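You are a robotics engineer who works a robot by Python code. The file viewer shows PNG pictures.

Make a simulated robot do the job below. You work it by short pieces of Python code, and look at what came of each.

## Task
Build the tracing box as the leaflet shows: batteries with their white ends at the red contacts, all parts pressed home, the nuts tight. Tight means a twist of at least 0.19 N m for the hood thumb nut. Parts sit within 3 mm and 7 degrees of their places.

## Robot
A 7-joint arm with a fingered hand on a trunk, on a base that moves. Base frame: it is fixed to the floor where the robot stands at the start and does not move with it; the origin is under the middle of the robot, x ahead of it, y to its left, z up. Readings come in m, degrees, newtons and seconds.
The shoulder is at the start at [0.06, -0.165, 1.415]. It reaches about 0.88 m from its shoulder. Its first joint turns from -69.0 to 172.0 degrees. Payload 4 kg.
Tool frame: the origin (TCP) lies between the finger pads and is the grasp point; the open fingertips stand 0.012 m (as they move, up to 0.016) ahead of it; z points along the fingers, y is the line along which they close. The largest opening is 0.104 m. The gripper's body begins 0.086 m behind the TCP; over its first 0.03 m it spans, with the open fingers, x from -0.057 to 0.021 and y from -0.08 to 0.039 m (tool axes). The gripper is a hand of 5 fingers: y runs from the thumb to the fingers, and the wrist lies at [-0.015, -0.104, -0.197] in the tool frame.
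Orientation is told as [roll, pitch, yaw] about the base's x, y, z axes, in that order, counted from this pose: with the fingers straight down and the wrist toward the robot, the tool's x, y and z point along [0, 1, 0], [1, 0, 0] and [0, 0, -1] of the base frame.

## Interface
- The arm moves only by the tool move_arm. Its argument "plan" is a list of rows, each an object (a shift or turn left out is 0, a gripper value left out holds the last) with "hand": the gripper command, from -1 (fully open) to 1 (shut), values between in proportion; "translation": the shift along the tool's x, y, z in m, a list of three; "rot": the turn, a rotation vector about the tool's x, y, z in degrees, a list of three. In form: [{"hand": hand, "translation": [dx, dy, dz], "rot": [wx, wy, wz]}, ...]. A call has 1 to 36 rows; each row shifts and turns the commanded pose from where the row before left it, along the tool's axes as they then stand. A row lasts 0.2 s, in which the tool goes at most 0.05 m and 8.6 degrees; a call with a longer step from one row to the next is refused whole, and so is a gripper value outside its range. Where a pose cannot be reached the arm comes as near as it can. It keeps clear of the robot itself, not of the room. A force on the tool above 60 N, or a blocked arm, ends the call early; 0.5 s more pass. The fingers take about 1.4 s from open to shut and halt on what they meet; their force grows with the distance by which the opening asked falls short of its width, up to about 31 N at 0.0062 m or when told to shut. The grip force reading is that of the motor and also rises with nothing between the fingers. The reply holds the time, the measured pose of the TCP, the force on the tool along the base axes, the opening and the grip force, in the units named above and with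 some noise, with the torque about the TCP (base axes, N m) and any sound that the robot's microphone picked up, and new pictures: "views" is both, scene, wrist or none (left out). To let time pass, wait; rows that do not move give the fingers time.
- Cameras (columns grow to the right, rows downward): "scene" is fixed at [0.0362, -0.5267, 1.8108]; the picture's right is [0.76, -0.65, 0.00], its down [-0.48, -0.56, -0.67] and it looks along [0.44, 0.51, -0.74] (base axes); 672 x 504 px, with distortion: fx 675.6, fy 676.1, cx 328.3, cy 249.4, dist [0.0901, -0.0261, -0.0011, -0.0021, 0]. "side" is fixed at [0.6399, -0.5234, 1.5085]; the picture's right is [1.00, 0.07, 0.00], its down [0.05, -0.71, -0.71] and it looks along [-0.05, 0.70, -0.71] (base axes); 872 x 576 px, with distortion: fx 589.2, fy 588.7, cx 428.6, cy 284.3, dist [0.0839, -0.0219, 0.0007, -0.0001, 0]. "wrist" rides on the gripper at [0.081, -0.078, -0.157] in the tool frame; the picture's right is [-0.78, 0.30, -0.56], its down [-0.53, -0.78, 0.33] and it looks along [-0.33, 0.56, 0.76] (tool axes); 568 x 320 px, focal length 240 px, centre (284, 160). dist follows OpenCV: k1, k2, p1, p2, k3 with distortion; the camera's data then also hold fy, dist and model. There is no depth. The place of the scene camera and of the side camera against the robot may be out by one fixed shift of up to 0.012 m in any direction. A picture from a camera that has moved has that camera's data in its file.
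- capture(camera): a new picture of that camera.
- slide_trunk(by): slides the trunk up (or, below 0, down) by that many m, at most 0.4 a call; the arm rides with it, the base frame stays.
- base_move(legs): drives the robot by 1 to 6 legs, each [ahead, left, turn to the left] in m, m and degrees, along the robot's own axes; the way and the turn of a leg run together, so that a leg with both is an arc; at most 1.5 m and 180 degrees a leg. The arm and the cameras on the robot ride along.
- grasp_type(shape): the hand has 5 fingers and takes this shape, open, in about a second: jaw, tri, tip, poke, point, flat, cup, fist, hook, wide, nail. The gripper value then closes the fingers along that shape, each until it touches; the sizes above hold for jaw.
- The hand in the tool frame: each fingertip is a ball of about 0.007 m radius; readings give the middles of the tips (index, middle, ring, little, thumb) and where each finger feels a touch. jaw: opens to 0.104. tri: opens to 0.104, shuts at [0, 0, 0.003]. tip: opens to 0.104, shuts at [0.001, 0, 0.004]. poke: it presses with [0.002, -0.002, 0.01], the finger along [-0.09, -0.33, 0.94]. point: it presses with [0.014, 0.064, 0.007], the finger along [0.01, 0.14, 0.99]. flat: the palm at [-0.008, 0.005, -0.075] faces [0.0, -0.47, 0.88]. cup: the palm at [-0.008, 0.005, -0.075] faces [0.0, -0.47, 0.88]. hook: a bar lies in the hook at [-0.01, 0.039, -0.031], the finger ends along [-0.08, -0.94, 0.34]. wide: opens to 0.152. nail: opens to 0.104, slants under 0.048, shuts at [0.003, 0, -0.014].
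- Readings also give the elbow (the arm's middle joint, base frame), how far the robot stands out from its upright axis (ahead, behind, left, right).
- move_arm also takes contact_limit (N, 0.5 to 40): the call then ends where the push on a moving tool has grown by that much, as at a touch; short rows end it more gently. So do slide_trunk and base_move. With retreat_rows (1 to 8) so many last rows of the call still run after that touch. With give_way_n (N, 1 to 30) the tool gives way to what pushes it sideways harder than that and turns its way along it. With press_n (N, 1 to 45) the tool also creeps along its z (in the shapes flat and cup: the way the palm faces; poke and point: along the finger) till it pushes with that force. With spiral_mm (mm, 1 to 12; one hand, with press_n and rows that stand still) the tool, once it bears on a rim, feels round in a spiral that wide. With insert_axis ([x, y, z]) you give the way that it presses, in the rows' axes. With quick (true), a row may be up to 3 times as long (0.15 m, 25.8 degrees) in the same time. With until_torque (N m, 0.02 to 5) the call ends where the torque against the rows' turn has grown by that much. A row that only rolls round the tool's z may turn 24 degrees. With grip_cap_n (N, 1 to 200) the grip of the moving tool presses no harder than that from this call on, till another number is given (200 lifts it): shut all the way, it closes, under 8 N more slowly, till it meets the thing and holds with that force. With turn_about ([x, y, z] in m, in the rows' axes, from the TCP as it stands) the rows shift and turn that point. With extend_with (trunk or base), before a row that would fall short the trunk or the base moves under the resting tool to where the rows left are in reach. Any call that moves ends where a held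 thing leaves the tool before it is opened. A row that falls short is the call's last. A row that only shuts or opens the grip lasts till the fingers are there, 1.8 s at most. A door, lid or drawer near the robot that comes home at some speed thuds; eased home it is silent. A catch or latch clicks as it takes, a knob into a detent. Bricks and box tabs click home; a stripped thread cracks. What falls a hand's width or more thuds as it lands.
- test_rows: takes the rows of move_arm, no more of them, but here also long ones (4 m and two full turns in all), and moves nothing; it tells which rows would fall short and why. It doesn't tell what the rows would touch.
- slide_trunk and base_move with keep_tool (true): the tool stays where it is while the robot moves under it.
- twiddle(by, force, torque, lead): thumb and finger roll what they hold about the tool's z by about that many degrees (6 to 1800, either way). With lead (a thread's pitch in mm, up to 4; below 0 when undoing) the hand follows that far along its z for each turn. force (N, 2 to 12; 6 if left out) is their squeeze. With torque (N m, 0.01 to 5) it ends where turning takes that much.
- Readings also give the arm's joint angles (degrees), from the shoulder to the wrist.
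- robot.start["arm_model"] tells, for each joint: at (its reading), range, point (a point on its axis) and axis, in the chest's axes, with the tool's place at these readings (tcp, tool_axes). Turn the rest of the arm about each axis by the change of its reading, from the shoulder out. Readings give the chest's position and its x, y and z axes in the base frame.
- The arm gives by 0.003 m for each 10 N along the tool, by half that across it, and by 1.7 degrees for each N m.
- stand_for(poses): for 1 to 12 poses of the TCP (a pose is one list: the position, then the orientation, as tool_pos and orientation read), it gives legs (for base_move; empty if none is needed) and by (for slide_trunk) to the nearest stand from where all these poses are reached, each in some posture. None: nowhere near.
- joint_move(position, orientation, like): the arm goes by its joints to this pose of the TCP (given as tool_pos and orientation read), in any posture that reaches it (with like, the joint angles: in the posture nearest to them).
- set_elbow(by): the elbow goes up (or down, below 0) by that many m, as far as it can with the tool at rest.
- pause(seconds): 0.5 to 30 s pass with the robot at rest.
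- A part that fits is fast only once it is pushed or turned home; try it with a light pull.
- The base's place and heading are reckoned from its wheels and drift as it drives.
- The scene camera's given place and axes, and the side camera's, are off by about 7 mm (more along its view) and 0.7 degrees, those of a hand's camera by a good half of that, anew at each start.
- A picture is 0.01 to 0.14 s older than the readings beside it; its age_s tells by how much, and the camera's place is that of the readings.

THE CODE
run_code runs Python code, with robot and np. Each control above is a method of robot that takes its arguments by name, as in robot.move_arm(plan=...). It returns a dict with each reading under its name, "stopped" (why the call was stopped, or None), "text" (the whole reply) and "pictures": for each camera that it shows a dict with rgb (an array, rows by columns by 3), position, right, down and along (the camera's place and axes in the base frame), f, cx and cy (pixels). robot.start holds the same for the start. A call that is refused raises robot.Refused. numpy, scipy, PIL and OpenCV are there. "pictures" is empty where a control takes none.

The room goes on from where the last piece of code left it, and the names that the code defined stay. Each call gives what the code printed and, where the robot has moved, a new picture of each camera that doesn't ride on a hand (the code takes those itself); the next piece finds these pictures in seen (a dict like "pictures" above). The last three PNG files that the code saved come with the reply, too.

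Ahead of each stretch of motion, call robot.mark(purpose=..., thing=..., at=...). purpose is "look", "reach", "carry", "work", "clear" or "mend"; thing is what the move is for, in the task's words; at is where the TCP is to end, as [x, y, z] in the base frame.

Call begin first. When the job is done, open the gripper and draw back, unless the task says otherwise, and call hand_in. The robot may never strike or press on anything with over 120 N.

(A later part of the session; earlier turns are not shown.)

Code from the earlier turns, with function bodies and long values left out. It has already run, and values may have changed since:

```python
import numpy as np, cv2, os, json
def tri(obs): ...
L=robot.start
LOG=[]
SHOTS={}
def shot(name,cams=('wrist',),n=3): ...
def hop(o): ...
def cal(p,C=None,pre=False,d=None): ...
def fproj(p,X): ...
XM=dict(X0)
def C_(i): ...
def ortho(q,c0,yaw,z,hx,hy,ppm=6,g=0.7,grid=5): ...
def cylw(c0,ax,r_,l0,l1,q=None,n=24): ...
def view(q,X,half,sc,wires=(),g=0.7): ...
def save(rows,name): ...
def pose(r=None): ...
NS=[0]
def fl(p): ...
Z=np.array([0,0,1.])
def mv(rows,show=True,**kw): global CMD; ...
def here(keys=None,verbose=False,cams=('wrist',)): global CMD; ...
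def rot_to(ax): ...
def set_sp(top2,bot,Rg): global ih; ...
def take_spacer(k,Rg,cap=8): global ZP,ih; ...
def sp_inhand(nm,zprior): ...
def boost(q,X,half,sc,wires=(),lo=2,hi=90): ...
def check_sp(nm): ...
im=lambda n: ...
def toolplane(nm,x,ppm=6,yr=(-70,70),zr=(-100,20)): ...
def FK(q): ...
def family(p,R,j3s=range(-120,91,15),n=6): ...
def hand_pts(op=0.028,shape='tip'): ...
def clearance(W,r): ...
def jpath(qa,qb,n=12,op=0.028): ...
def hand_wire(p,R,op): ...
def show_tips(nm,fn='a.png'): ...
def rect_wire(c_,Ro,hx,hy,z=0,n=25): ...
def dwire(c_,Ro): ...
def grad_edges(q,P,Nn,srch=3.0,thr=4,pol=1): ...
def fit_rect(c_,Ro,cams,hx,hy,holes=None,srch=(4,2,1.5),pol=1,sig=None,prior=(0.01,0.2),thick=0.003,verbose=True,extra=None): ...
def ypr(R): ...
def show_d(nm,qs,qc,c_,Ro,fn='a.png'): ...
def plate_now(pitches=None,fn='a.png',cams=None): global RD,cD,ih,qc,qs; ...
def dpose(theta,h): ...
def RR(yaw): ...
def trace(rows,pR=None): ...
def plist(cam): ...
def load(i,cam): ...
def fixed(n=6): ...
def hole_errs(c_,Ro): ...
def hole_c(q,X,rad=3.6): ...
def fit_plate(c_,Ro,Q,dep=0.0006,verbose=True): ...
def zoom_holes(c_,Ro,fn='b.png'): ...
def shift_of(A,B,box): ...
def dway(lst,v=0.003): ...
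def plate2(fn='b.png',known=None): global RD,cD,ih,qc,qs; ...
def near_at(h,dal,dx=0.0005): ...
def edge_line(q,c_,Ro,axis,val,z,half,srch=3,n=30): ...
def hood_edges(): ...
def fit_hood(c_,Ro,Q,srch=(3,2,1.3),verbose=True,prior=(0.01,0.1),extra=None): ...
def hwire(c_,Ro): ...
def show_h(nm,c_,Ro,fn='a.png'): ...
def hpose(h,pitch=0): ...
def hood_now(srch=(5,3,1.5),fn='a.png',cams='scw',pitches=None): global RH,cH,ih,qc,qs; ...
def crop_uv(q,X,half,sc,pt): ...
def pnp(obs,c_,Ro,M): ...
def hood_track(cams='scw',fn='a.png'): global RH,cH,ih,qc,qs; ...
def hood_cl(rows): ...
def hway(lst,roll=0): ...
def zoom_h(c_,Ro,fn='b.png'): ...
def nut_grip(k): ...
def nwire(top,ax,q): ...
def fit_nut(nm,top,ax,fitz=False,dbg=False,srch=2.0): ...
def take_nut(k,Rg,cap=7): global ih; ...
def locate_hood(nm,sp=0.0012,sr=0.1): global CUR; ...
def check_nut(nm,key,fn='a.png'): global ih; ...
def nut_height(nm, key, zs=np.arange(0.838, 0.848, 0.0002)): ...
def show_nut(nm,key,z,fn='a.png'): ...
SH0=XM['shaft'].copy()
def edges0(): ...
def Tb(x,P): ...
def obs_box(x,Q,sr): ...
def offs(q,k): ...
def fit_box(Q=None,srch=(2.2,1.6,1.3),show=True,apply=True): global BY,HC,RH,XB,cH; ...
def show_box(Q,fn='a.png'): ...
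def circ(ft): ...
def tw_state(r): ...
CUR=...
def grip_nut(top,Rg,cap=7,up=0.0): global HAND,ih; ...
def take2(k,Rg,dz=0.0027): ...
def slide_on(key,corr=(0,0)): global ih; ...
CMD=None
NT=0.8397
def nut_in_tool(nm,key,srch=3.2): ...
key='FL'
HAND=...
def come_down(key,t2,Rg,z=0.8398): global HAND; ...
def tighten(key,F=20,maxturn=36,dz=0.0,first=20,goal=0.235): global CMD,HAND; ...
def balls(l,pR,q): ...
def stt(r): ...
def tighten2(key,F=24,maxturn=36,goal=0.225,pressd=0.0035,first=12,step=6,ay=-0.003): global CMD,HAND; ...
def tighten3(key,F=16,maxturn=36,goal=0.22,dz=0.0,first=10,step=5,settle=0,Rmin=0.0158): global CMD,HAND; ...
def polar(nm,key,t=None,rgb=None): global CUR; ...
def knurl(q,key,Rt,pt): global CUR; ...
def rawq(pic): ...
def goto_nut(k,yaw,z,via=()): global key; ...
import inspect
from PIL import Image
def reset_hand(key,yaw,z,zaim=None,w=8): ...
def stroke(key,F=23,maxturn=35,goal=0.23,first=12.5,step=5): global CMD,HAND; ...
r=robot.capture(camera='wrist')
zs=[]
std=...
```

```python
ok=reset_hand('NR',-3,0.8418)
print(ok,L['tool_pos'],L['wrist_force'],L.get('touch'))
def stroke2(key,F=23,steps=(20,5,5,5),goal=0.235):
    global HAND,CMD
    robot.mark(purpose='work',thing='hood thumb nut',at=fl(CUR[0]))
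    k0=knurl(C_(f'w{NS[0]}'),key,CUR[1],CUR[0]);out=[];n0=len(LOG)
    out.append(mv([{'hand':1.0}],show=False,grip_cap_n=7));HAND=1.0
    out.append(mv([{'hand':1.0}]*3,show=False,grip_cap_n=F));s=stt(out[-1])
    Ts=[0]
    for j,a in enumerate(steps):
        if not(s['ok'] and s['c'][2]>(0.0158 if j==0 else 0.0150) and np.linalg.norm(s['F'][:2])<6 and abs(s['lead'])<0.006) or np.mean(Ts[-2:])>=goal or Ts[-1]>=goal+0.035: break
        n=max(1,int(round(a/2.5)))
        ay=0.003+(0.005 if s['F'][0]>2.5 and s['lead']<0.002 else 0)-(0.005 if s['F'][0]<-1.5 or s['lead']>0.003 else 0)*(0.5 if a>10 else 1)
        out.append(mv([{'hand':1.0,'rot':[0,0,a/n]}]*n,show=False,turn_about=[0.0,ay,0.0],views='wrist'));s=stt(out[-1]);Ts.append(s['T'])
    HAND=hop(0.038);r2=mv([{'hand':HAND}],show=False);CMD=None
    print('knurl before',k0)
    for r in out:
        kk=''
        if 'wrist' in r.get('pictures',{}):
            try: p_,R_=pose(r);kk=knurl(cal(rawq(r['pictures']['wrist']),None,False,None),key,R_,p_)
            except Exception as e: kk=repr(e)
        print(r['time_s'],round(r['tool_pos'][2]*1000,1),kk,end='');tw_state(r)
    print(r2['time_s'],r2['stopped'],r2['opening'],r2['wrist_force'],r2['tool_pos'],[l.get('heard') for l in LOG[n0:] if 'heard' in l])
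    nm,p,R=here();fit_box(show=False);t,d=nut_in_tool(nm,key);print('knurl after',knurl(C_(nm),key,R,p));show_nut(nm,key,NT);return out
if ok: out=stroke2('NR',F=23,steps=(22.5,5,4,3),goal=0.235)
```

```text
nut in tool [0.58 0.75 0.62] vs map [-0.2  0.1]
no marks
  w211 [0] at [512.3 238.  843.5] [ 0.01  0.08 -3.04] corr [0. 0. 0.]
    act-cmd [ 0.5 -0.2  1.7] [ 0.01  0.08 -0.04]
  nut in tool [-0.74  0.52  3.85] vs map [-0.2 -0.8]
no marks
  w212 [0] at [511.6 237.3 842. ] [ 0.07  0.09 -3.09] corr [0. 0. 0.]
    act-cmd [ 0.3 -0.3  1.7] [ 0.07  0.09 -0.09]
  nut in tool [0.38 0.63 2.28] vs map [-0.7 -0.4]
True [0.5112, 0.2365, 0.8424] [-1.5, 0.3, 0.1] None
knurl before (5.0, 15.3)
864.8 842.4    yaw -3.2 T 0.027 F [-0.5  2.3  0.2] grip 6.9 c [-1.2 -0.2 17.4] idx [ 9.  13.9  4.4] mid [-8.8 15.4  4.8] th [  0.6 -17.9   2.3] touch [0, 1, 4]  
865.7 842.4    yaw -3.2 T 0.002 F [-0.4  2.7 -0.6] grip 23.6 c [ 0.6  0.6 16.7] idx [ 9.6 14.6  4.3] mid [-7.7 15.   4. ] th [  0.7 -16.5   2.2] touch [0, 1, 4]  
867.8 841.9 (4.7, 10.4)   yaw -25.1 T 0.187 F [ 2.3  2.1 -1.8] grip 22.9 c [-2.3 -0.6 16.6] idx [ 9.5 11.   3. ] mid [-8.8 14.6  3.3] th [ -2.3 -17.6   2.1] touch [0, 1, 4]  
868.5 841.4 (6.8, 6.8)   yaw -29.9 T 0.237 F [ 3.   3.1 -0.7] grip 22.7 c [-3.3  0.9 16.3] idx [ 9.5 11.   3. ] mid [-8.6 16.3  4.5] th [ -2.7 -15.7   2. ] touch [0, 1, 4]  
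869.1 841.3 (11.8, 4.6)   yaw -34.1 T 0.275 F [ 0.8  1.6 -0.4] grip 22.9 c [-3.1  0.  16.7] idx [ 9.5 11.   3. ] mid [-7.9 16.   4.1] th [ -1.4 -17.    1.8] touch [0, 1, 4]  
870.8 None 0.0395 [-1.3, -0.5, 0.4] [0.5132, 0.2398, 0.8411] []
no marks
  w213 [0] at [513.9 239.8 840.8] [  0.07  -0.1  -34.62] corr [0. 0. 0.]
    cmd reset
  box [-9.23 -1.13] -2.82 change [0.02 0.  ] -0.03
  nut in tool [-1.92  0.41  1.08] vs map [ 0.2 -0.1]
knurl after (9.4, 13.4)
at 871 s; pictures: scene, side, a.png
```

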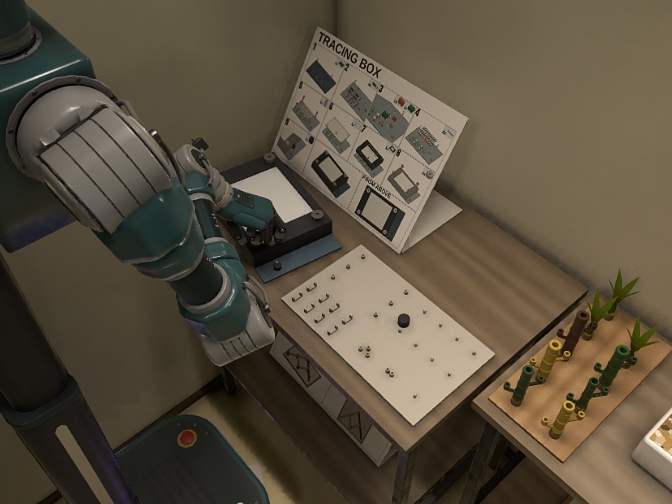

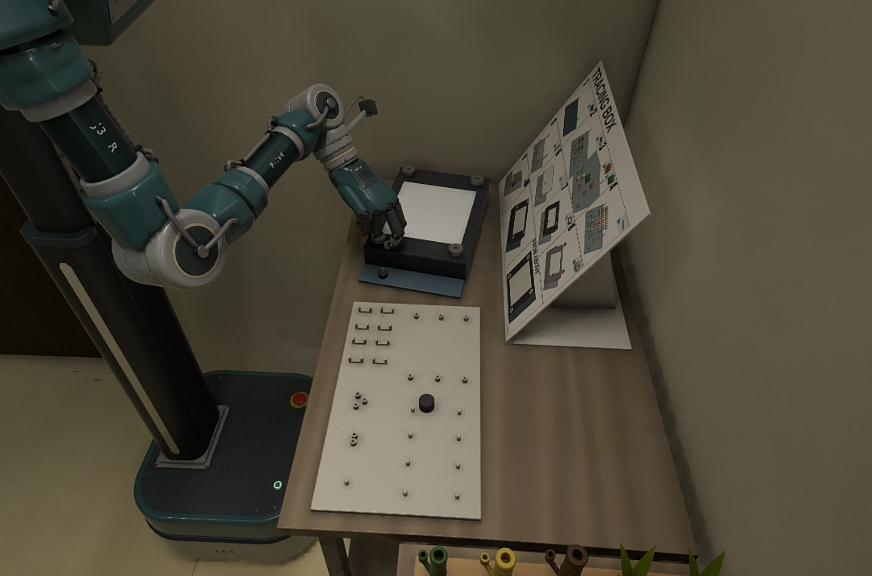

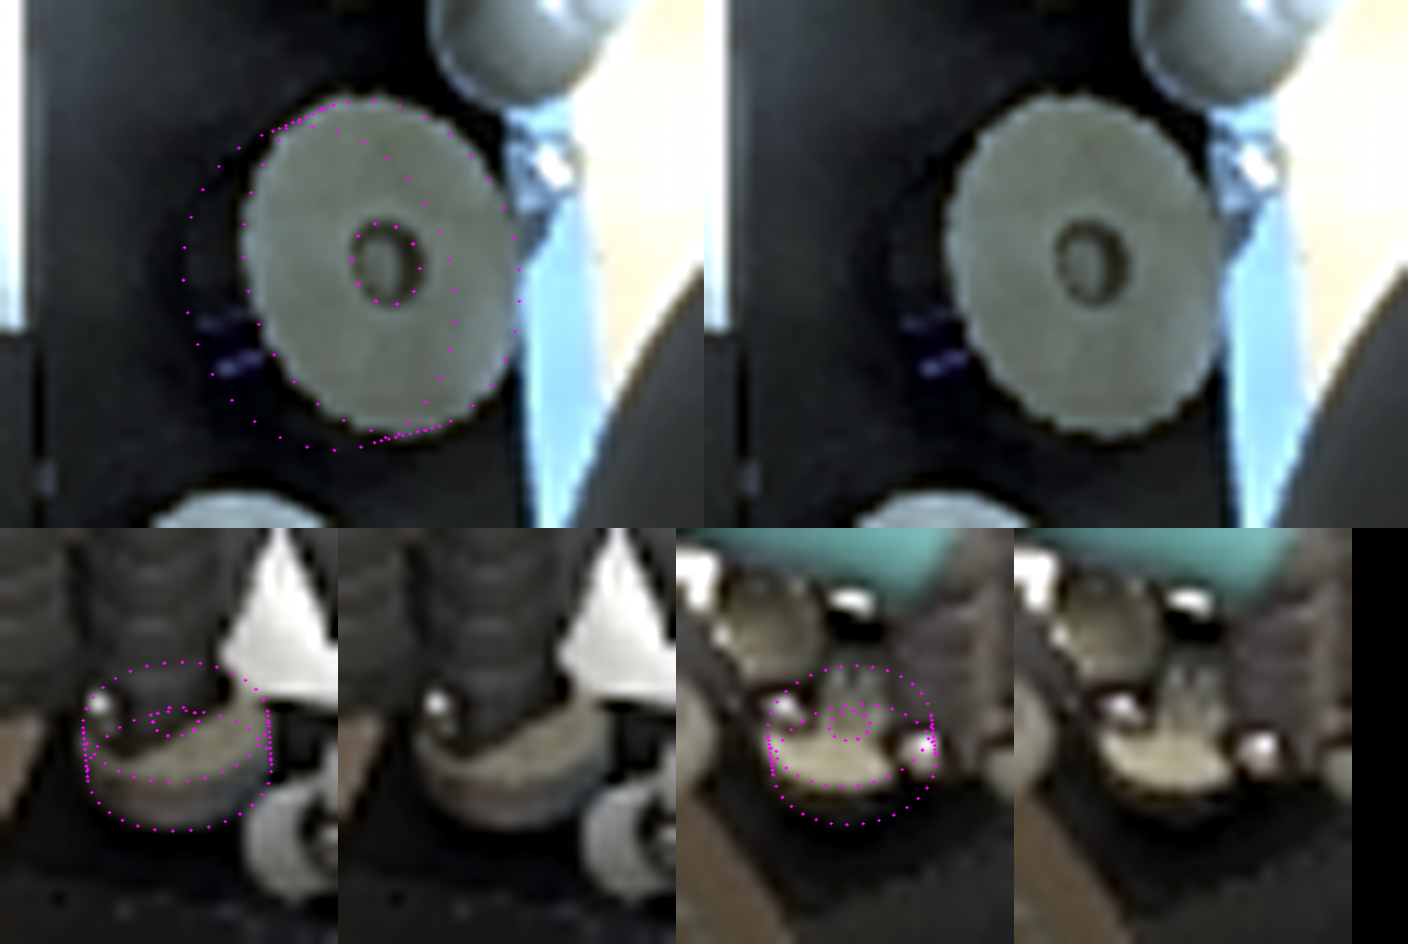

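```python
ok=goto_nut('FR',8,0.8416)
print(ok,L['tool_pos'],L['wrist_force'],L.get('touch'))
show_nut(f'w{NS[0]}',key,NT)
```

```text
no marks
  w214 [0] at [645.3 214.1 858.5] [0.07 0.   8.1 ] corr [0. 0. 0.]
    act-cmd [-0.7 -0.3  0.9] [0.07 0.01 0.1 ]
  nut in tool [-0.62  2.05 18.84] vs map [ 0.4 -0.7]
[32.8, 21.8, -69.0, 95.2, 5.9, -69.0, 62.3] [100.0, -210.0]
no marks
  w215 [0] at [646.4 214.1 840.1] [0.15 0.07 8.14] corr [0. 0. 0.]
    act-cmd [-0.7  0.2 -0.6] [0.21 0.1  0.23]
  nut in tool [-0.03  0.58  0.35] vs map [ 0.  -0.4]
no marks
  w216 [0] at [645.4 213.4 841.4] [0.12 0.05 8.11] corr [0. 0. 0.]
    act-cmd [-1.4 -0.5 -0.6] [0.18 0.08 0.21]
  nut in tool [1.13 1.29 1.66] vs map [-0.5  0.2]
True [0.6459, 0.2134, 0.8415] [0.0, 0.5, 0.3] None
at 875 s; pictures: scene, side, a.png
```

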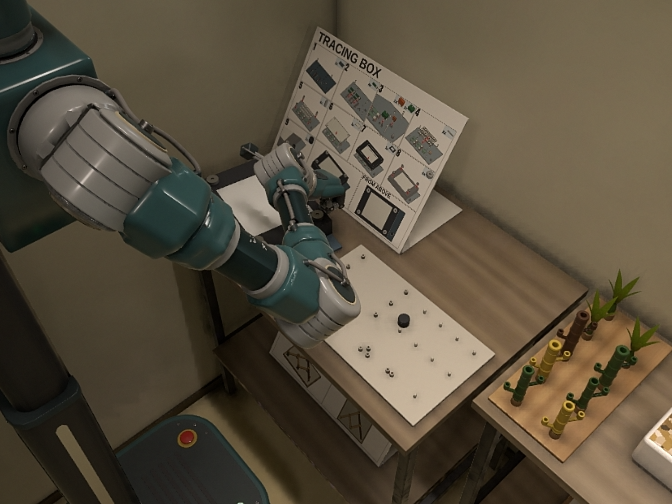

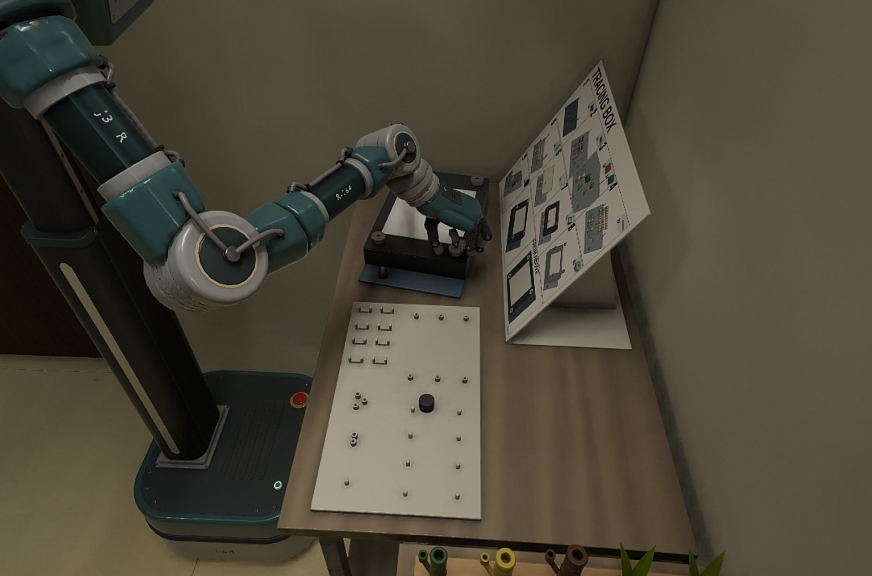

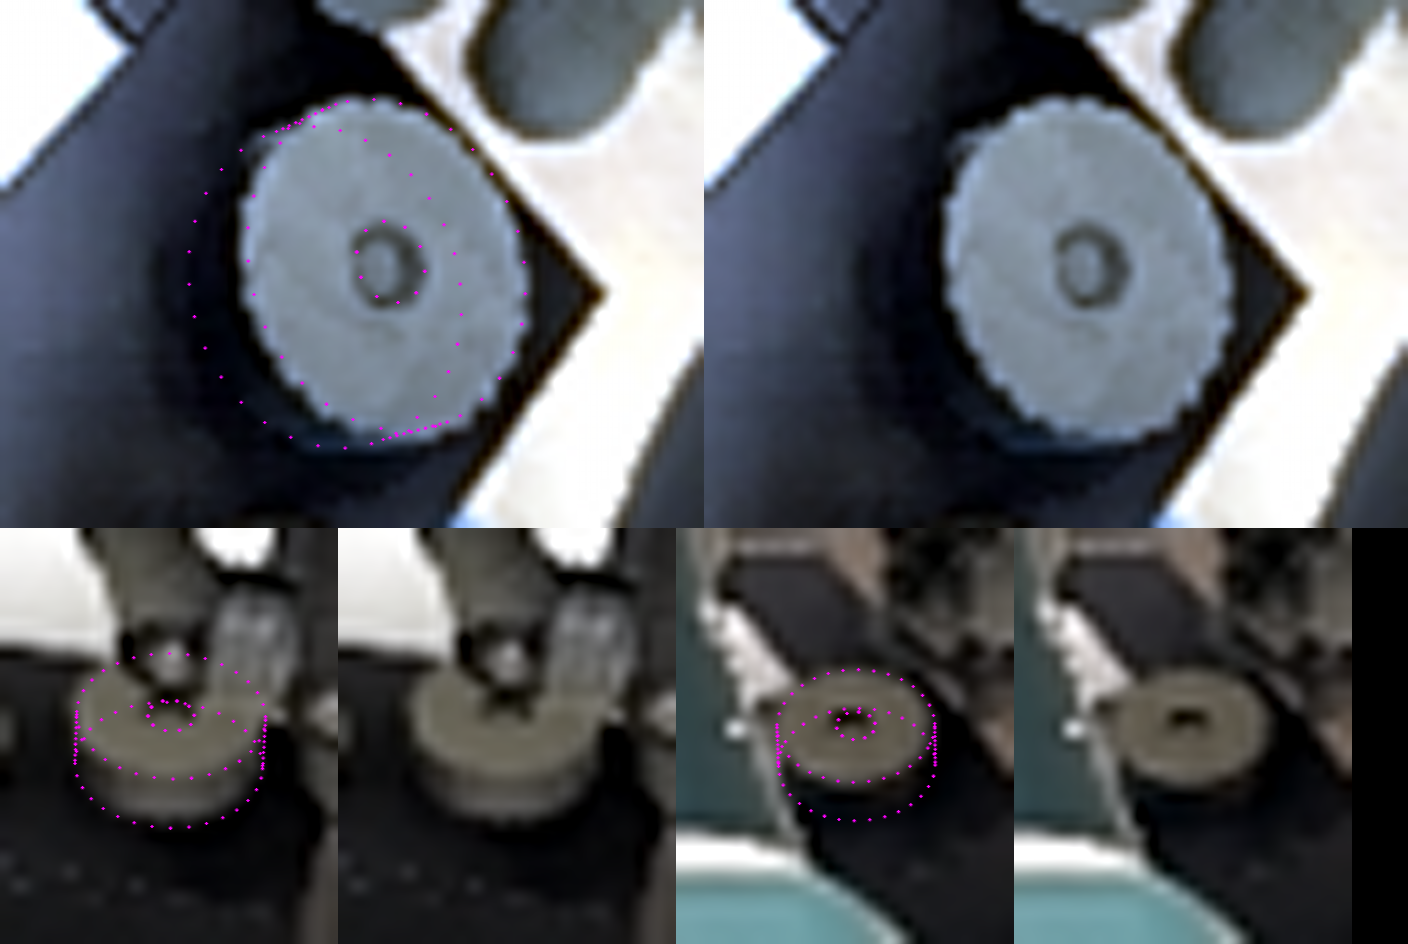

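```python
out=stroke2('FR',F=23,steps=(20,5,5,5,5,5,5,5,5),goal=0.228)
```

```text
knurl before (13.5, 18.5)
876.9 841.4    yaw 8.1 T -0.010 F [-0.4  1.3  0.1] grip 4.8 c [-0.1  0.7 18.3] idx [ 8.3 17.   4.3] mid [-9.  16.7  4.3] th [  0.5 -18.    2.7] touch [0, 1, 4]  
878.0 840.1    yaw 8.1 T 0.020 F [-0.3 -0.3  0.2] grip 19.0 c [ 0.3  1.6 17.1] idx [ 9.4 16.1  4.1] mid [-8.9 16.   4.4] th [ -0.4 -15.8   1.5] touch [0, 1, 4]  
880.1 841.3 (0.4, 3.6)   yaw -11.6 T 0.171 F [ 0.4 -2.   0.5] grip 22.8 c [-0.7  0.5 16.8] idx [ 9.9 13.6  3.9] mid [-9.8 14.7  3.1] th [ -4.3 -16.3   1.8] touch [0, 1, 4]  
881.0 841.4 (8.8, 4.6)   yaw -16.6 T 0.191 F [-0.1 -1.1 -0.3] grip 22.9 c [-0.8  0.8 16.5] idx [ 9.4 13.8  3.7] mid [-9.8 14.7  3.1] th [ -1.4 -16.1   2.2] touch [0, 1, 4]  
881.7 841.4 (13.9, 5.1)   yaw -21.4 T 0.231 F [-2.   0.8 -0. ] grip 23.0 c [-0.8  0.8 16.5] idx [ 9.4 13.8  3.7] mid [-9.8 14.7  3.1] th [ -1.4 -16.1   2.2] touch [0, 1, 4]  
882.3 841.5 (5.7, 8.2)   yaw -26.4 T 0.252 F [-1.3 -0.5 -0.4] grip 22.5 c [-1.2  0.8 16.3] idx [ 7.8 14.4  3.5] mid [-9.8 14.7  3.1] th [ -2.  -15.9   2.2] touch [0, 1, 4]  
884.0 None 0.0382 [-0.2, -0.1, 0.7] [0.6469, 0.2144, 0.8427] []
no marks
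  w217 [0] at [646.8 215.  842.5] [ -0.08   0.1  -26.84] corr [0. 0. 0.]
    cmd reset
  box [-9.59 -1.13] -2.69 change [-0.35  0.  ] 0.13
  nut in tool [-0.38  1.57  2.77] vs map [ 1.1 -0.7]
knurl after (5.8, 9.9)
at 884 s; pictures: scene, side, a.png
```

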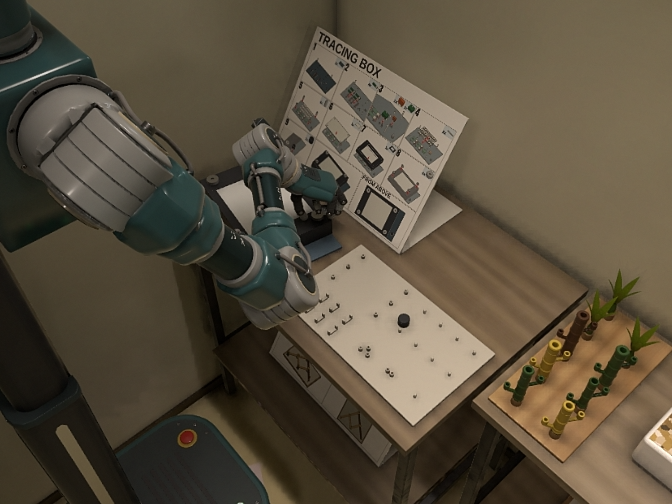

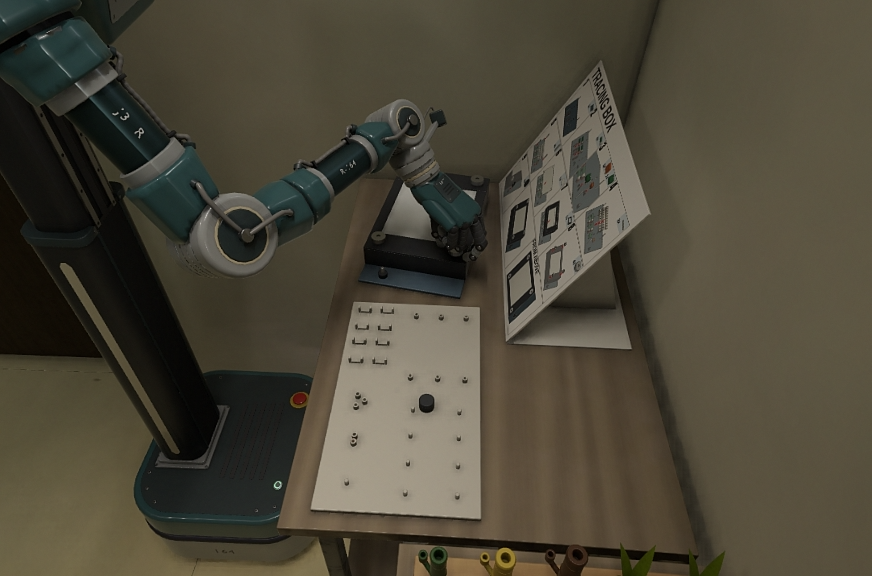

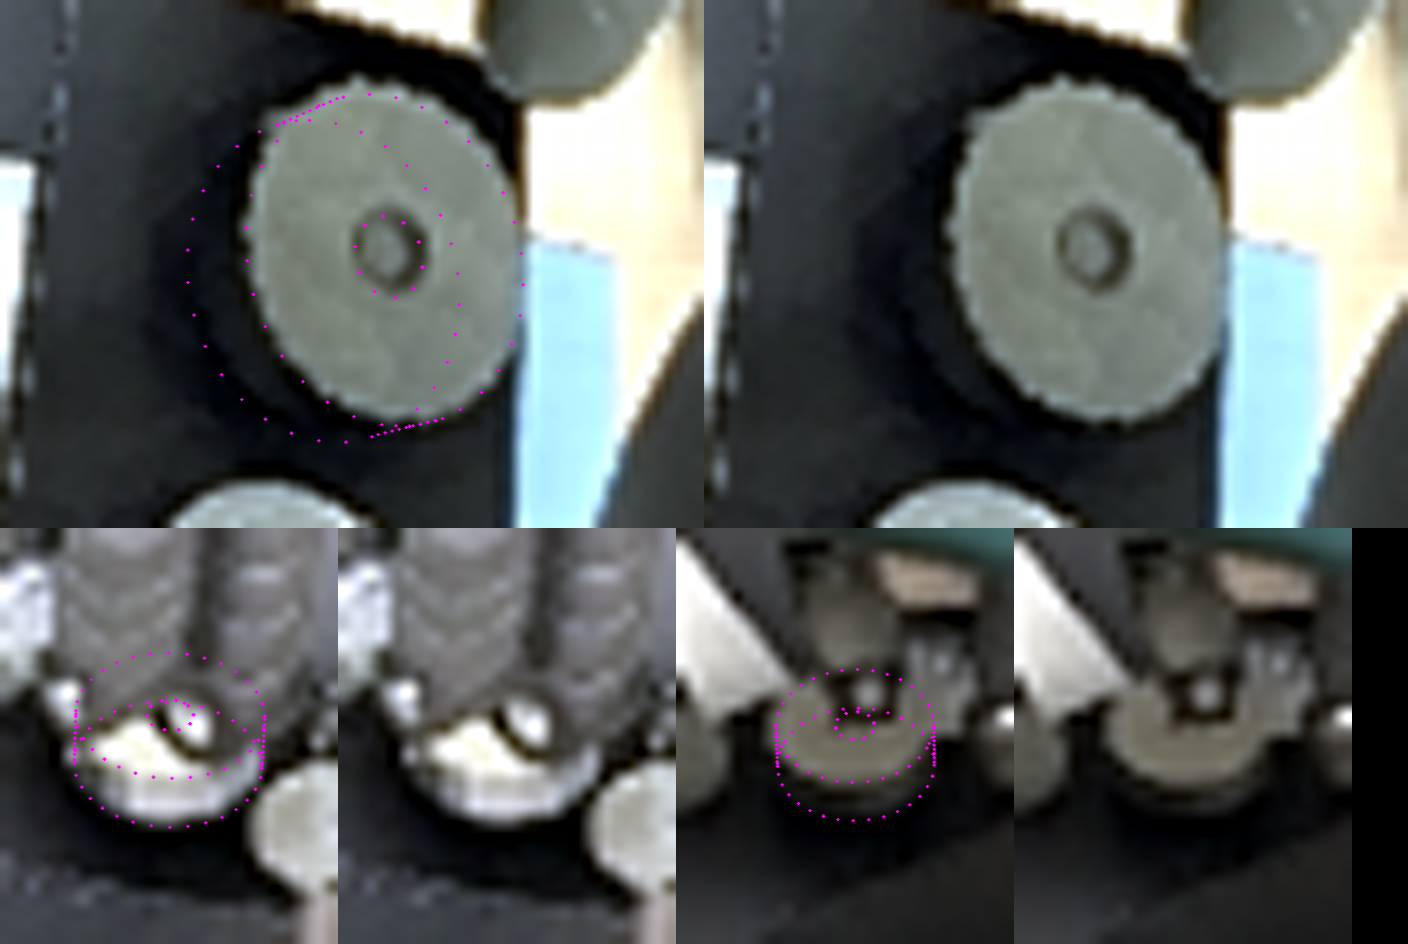

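```python
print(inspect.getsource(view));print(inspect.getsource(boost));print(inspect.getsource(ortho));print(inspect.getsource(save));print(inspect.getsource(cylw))
q=shot('tmp',('wrist',),10)['wrist']
A=np.clip(q['rgb']*1.3,0,255).astype(np.uint8)
Image.fromarray(A).resize((1420,800),Image.LANCZOS).save('a.png')
print([k for k in SHOTS.keys() if not k[0].startswith('w')][:80])
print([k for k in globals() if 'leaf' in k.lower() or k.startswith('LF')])
```

```text
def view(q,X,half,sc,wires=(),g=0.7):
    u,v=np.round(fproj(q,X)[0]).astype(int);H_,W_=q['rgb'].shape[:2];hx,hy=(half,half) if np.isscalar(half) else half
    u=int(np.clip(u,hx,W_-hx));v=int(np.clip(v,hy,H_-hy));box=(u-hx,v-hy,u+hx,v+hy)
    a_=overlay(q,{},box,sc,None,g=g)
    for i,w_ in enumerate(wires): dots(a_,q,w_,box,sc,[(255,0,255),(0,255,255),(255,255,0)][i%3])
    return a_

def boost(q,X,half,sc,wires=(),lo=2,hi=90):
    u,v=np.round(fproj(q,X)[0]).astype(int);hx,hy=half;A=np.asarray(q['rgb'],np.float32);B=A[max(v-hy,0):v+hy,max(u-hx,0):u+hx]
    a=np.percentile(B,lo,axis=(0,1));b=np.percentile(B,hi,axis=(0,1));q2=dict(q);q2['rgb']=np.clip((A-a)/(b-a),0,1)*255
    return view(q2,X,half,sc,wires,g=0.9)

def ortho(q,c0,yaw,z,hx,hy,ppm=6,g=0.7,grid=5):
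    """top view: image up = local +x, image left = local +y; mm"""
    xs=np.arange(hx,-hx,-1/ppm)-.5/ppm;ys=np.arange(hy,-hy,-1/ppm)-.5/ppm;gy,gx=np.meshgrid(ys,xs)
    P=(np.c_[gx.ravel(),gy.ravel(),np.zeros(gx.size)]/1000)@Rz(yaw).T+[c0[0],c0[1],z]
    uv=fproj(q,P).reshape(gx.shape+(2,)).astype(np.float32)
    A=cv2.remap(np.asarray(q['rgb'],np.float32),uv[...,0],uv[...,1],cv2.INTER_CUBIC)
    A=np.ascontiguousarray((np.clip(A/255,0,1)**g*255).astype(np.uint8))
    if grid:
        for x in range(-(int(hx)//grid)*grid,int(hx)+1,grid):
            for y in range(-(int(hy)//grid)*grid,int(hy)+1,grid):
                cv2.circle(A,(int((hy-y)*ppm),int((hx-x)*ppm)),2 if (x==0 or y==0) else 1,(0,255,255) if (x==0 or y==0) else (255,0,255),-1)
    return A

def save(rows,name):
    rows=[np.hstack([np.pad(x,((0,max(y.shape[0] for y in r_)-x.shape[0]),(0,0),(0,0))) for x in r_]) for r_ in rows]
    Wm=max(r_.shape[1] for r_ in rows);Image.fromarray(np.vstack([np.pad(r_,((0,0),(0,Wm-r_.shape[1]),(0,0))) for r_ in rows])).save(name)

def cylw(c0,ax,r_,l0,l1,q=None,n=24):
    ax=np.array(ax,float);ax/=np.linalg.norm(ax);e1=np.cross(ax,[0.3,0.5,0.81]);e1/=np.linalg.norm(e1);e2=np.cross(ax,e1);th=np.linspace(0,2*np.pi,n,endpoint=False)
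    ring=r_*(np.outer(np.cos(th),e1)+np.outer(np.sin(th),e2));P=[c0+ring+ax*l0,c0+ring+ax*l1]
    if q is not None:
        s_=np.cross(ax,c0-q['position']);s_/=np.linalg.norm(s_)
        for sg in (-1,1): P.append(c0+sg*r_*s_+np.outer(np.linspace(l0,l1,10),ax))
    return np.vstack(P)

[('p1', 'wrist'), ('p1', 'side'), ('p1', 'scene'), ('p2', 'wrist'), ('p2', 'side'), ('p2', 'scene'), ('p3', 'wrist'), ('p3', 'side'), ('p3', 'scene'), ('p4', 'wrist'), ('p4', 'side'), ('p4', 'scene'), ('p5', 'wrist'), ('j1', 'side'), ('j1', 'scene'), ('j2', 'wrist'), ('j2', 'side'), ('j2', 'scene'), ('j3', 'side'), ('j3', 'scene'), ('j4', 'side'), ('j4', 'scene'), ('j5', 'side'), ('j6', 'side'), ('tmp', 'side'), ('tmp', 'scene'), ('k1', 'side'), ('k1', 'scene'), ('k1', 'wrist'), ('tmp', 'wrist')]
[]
at 884 s; pictures: a.png
```

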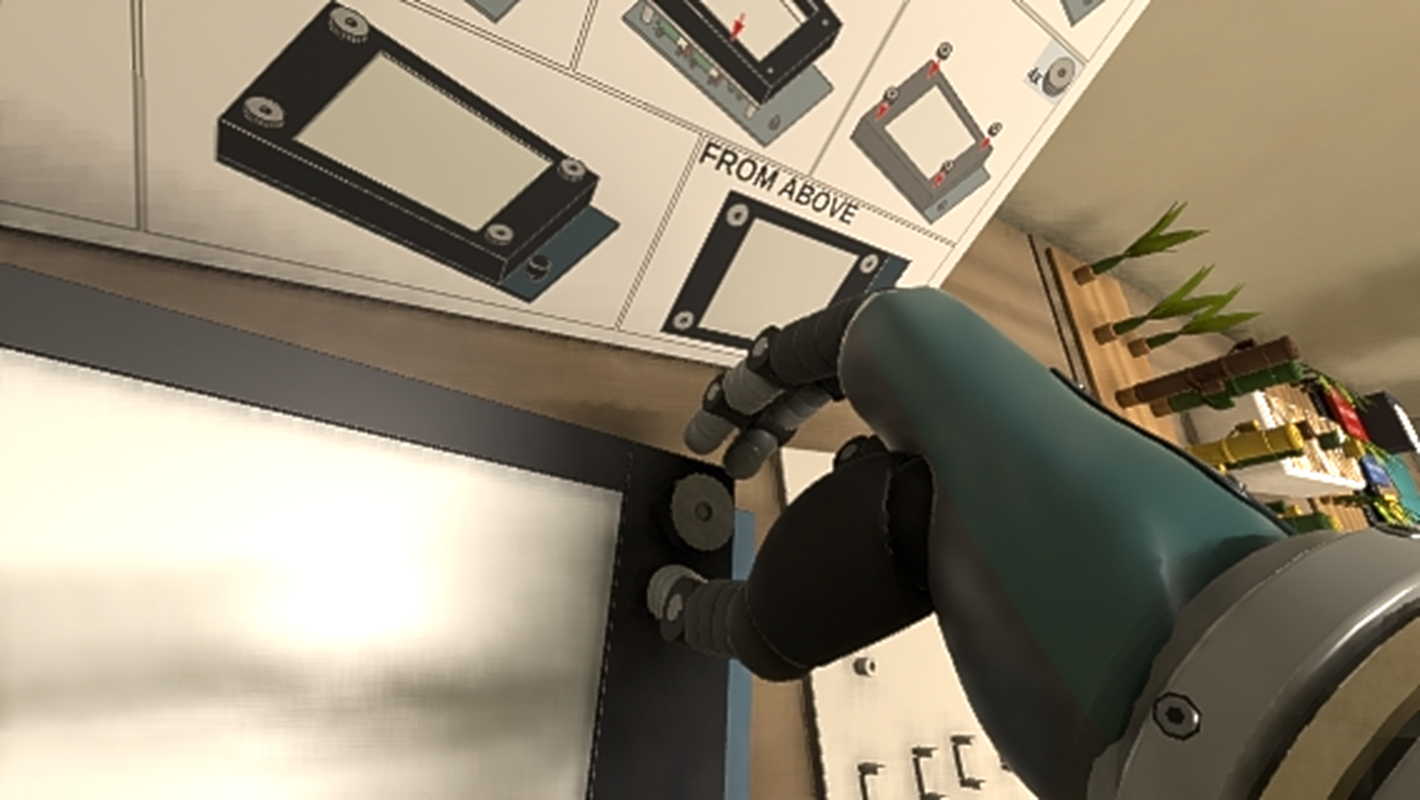

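```python
names=[f'w{i}' for i in range(1,NS[0]+1)]
def best(X,n=12,names=names,minoff=0):
    o=[]
    for nm in names:
        try: q=C_(nm)
        except Exception as e: continue
        d=X-np.array(q['position']);z=d@np.array(q['along'])
        if z<0.05: continue
        u,v=fproj(q,X)[0]
        if 12<u<556 and 12<v<308: o.append((round(float(np.linalg.norm(d)),3),nm,int(u),int(v)))
    return sorted(o)[:n]
print('knob',best(XM['knob'],30))
print('shaft',best(SH0,30))
qs,qc=fixed(10)
# leaflet step 9 location by triangulation
```

```text
knob [(0.173, 'w129', 85, 122), (0.178, 'w92', 191, 232), (0.179, 'w102', 59, 185), (0.181, 'w97', 146, 166), (0.184, 'w161', 219, 139), (0.184, 'w162', 219, 139), (0.188, 'w153', 254, 167), (0.188, 'w154', 254, 167), (0.19, 'w128', 84, 136), (0.191, 'w85', 241, 258), (0.191, 'w86', 241, 258), (0.197, 'w91', 185, 240), (0.199, 'w160', 214, 147), (0.2, 'w101', 62, 195), (0.201, 'w96', 137, 175), (0.205, 'w152', 245, 171), (0.209, 'w111', 428, 143), (0.21, 'w84', 230, 258), (0.212, 'w127', 95, 154), (0.217, 'w109', 427, 126), (0.217, 'w110', 427, 126), (0.225, 'w83', 224, 260), (0.226, 'w108', 394, 145), (0.226, 'w168', 138, 19), (0.227, 'w169', 137, 19), (0.231, 'w107', 387, 145), (0.238, 'w167', 138, 38), (0.238, 'w40', 259, 89), (0.25, 'w31', 306, 125), (0.256, 'w54', 362, 270)]
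shaft [(0.192, 'w1', 158, 142), (0.192, 'w2', 158, 142), (0.193, 'w73', 13, 160), (0.209, 'w44', 321, 272), (0.21, 'w8', 184, 108), (0.214, 'w43', 313, 271), (0.218, 'w19', 62, 93), (0.218, 'w41', 300, 272), (0.218, 'w42', 309, 271), (0.226, 'w7', 184, 121), (0.228, 'w113', 398, 197), (0.229, 'w94', 317, 210), (0.23, 'w114', 397, 202), (0.231, 'w115', 393, 203), (0.234, 'w18', 71, 109), (0.234, 'w25', 102, 62), (0.238, 'w116', 376, 211), (0.239, 'w112', 403, 181), (0.24, 'w207', 293, 260), (0.242, 'w37', 354, 244), (0.244, 'w45', 190, 298), (0.245, 'w36', 350, 245), (0.248, 'w159', 305, 280), (0.248, 'w24', 105, 81), (0.248, 'w35', 346, 245), (0.25, 'w205', 304, 238), (0.25, 'w34', 344, 246), (0.252, 'w208', 279, 163), (0.253, 'w33', 339, 249), (0.254, 'w206', 289, 176)]
at 884 s; pictures: none, as the robot has not moved
```

```python
K=XM['knob']-Z*0.007
ks=['w129','w92','w97','w161','w153','w85','w91','w160']
im=[boost(C_(n),K,(24,24),7,hi=60) for n in ks]
save([im[:4],im[4:]],'a.png')
ss=['w1','w8','w7','w19','w113','w94','w25','w116']
im=[boost(C_(n),SH0-Z*0.006,(22,22),8,hi=97) for n in ss]
save([im[:4],im[4:]],'b.png')
save([[boost(qs,XM['shaft']-Z*0.006,(16,16),14,hi=97),boost(qc,XM['shaft']-Z*0.006,(16,16),14,hi=97)],[boost(qs,K,(16,16),14,hi=45),boost(qc,K,(16,16),14,hi=45)]],'c.png')
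```

```text
at 884 s; pictures: a.png, b.png, c.png
```

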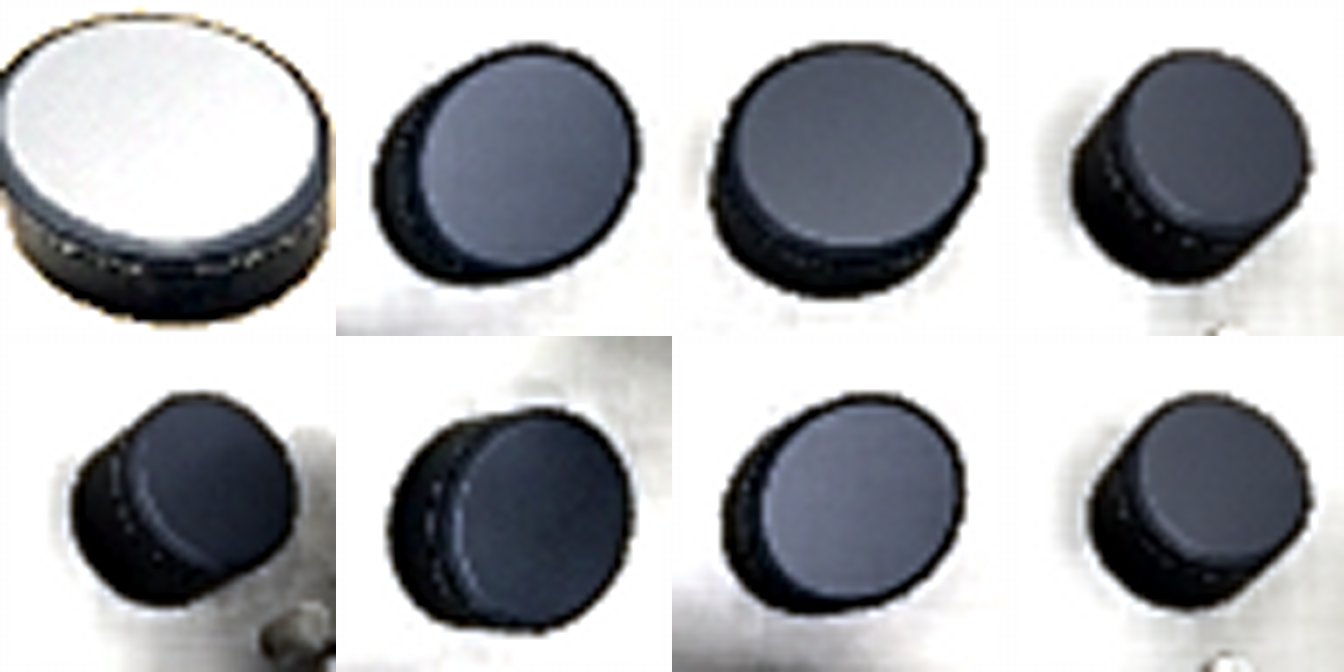

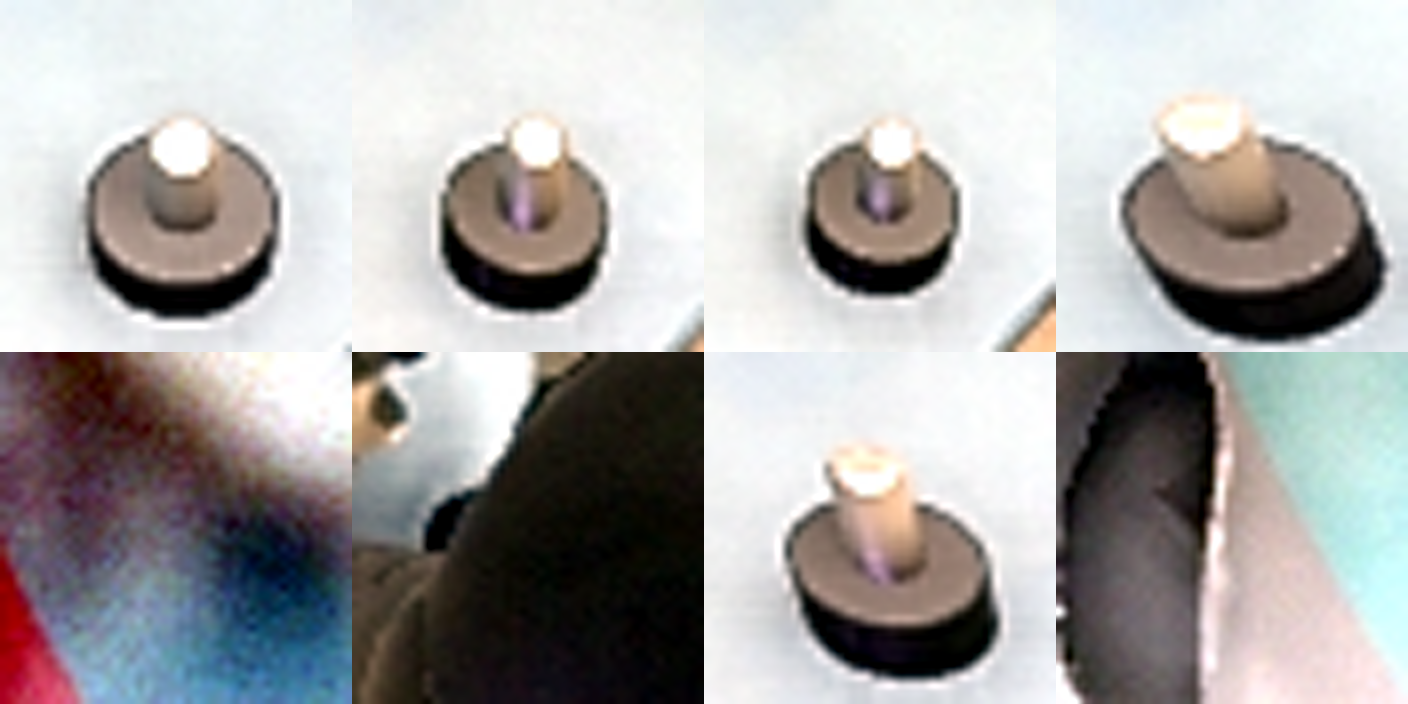

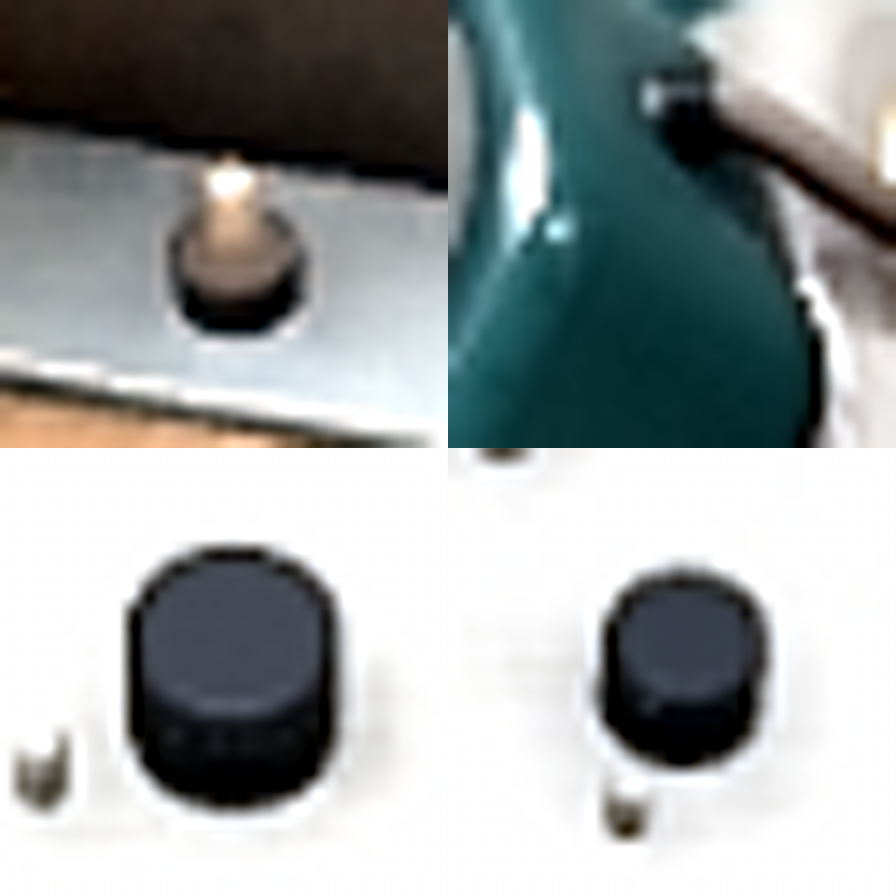

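```python
X9,e=tri([(qs,np.array([770/1.5,274/1.5])),(qc,np.array([583/2,293/2]))]);print(X9,e)
b=best(X9,40);print(b)
sel=[x[1] for x in b if 50<x[2]<520 and 45<x[3]<275][:12]
im=[boost(C_(n),X9,(56,44),3,hi=99) for n in sel]
save([im[:4],im[4:8],im[8:]],'a.png')
```

```text
[0.7522 0.4286 0.8231] 0.0016292647996822883
[(0.206, 'w51', 196, 47), (0.211, 'w50', 194, 53), (0.214, 'w49', 195, 55), (0.218, 'w48', 191, 56), (0.221, 'w52', 188, 67), (0.225, 'w67', 205, 25), (0.225, 'w68', 207, 22), (0.226, 'w66', 203, 26), (0.227, 'w65', 202, 26), (0.23, 'w57', 209, 25), (0.232, 'w64', 203, 31), (0.232, 'w99', 338, 175), (0.235, 'w56', 204, 34), (0.236, 'w58', 206, 35), (0.236, 'w59', 211, 33), (0.236, 'w60', 211, 33), (0.236, 'w63', 207, 35), (0.237, 'w70', 212, 35), (0.238, 'w71', 213, 35), (0.24, 'w61', 209, 38), (0.24, 'w62', 209, 38), (0.241, 'w69', 212, 36), (0.243, 'w55', 215, 35), (0.248, 'w166', 293, 142), (0.251, 'w196', 303, 157), (0.252, 'w184', 321, 182), (0.253, 'w183', 322, 180), (0.253, 'w185', 321, 184), (0.253, 'w188', 317, 173), (0.253, 'w193', 301, 154), (0.254, 'w186', 323, 187), (0.254, 'w187', 315, 174), (0.254, 'w194', 322, 187), (0.255, 'w191', 325, 186), (0.256, 'w180', 326, 190), (0.256, 'w190', 325, 186), (0.257, 'w181', 318, 172), (0.257, 'w182', 318, 172), (0.257, 'w189', 323, 187), (0.257, 'w192', 324, 187)]
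at 884 s; pictures: a.png
```

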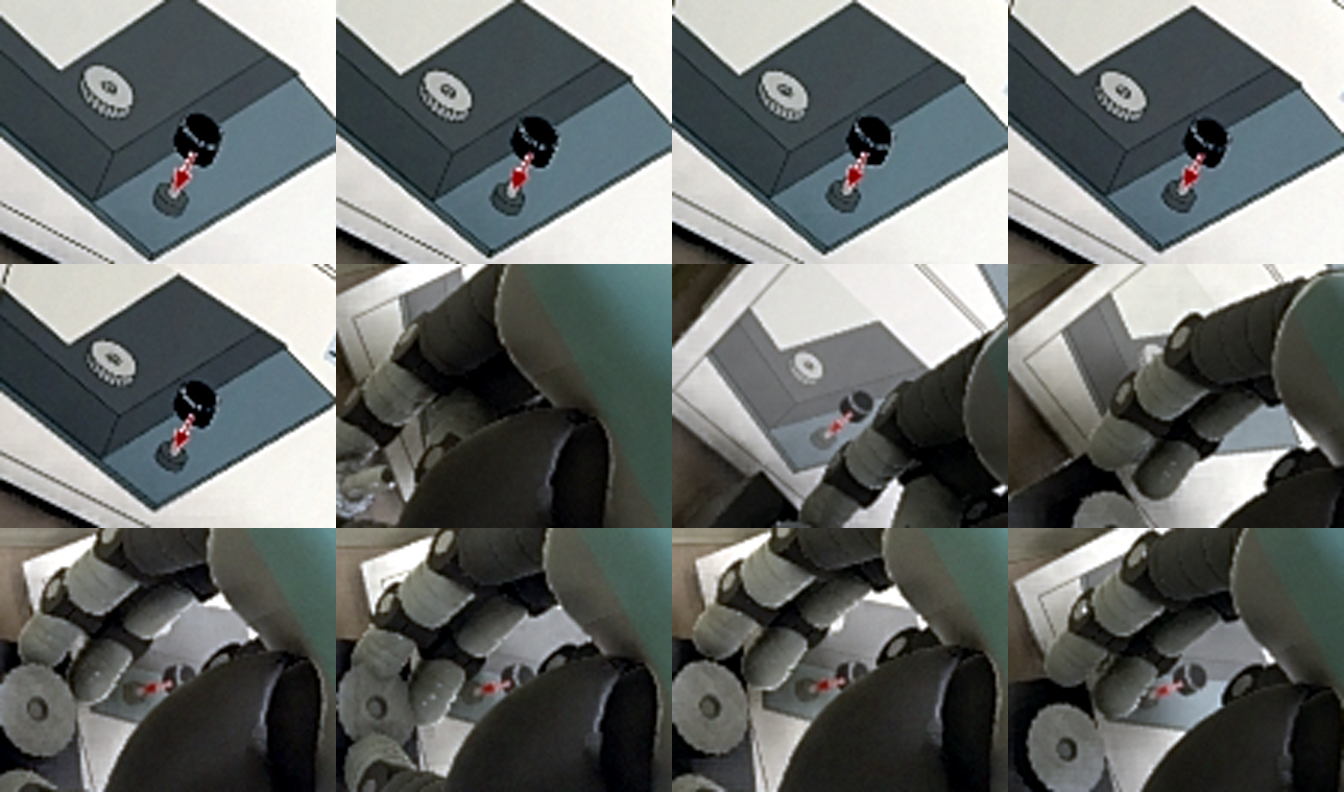

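```python
def crop(q,u,v,hx,hy,sc,g=0.7,gain=1.0):
    A=np.asarray(q['rgb'],np.float32)[max(v-hy,0):v+hy,max(u-hx,0):u+hx]*gain
    A=cv2.resize(A,None,fx=sc,fy=sc,interpolation=cv2.INTER_CUBIC)
    return (np.clip(A/255,0,1)**g*255).astype(np.uint8)
save([[crop(C_('w51'),206,56,28,28,10),crop(C_('w51'),272,22,28,22,10)],[crop(q,216,106,28,28,10),crop(C_('w52'),250,45,28,28,10)]],'a.png')
```

```text
at 884 s; pictures: a.png
```

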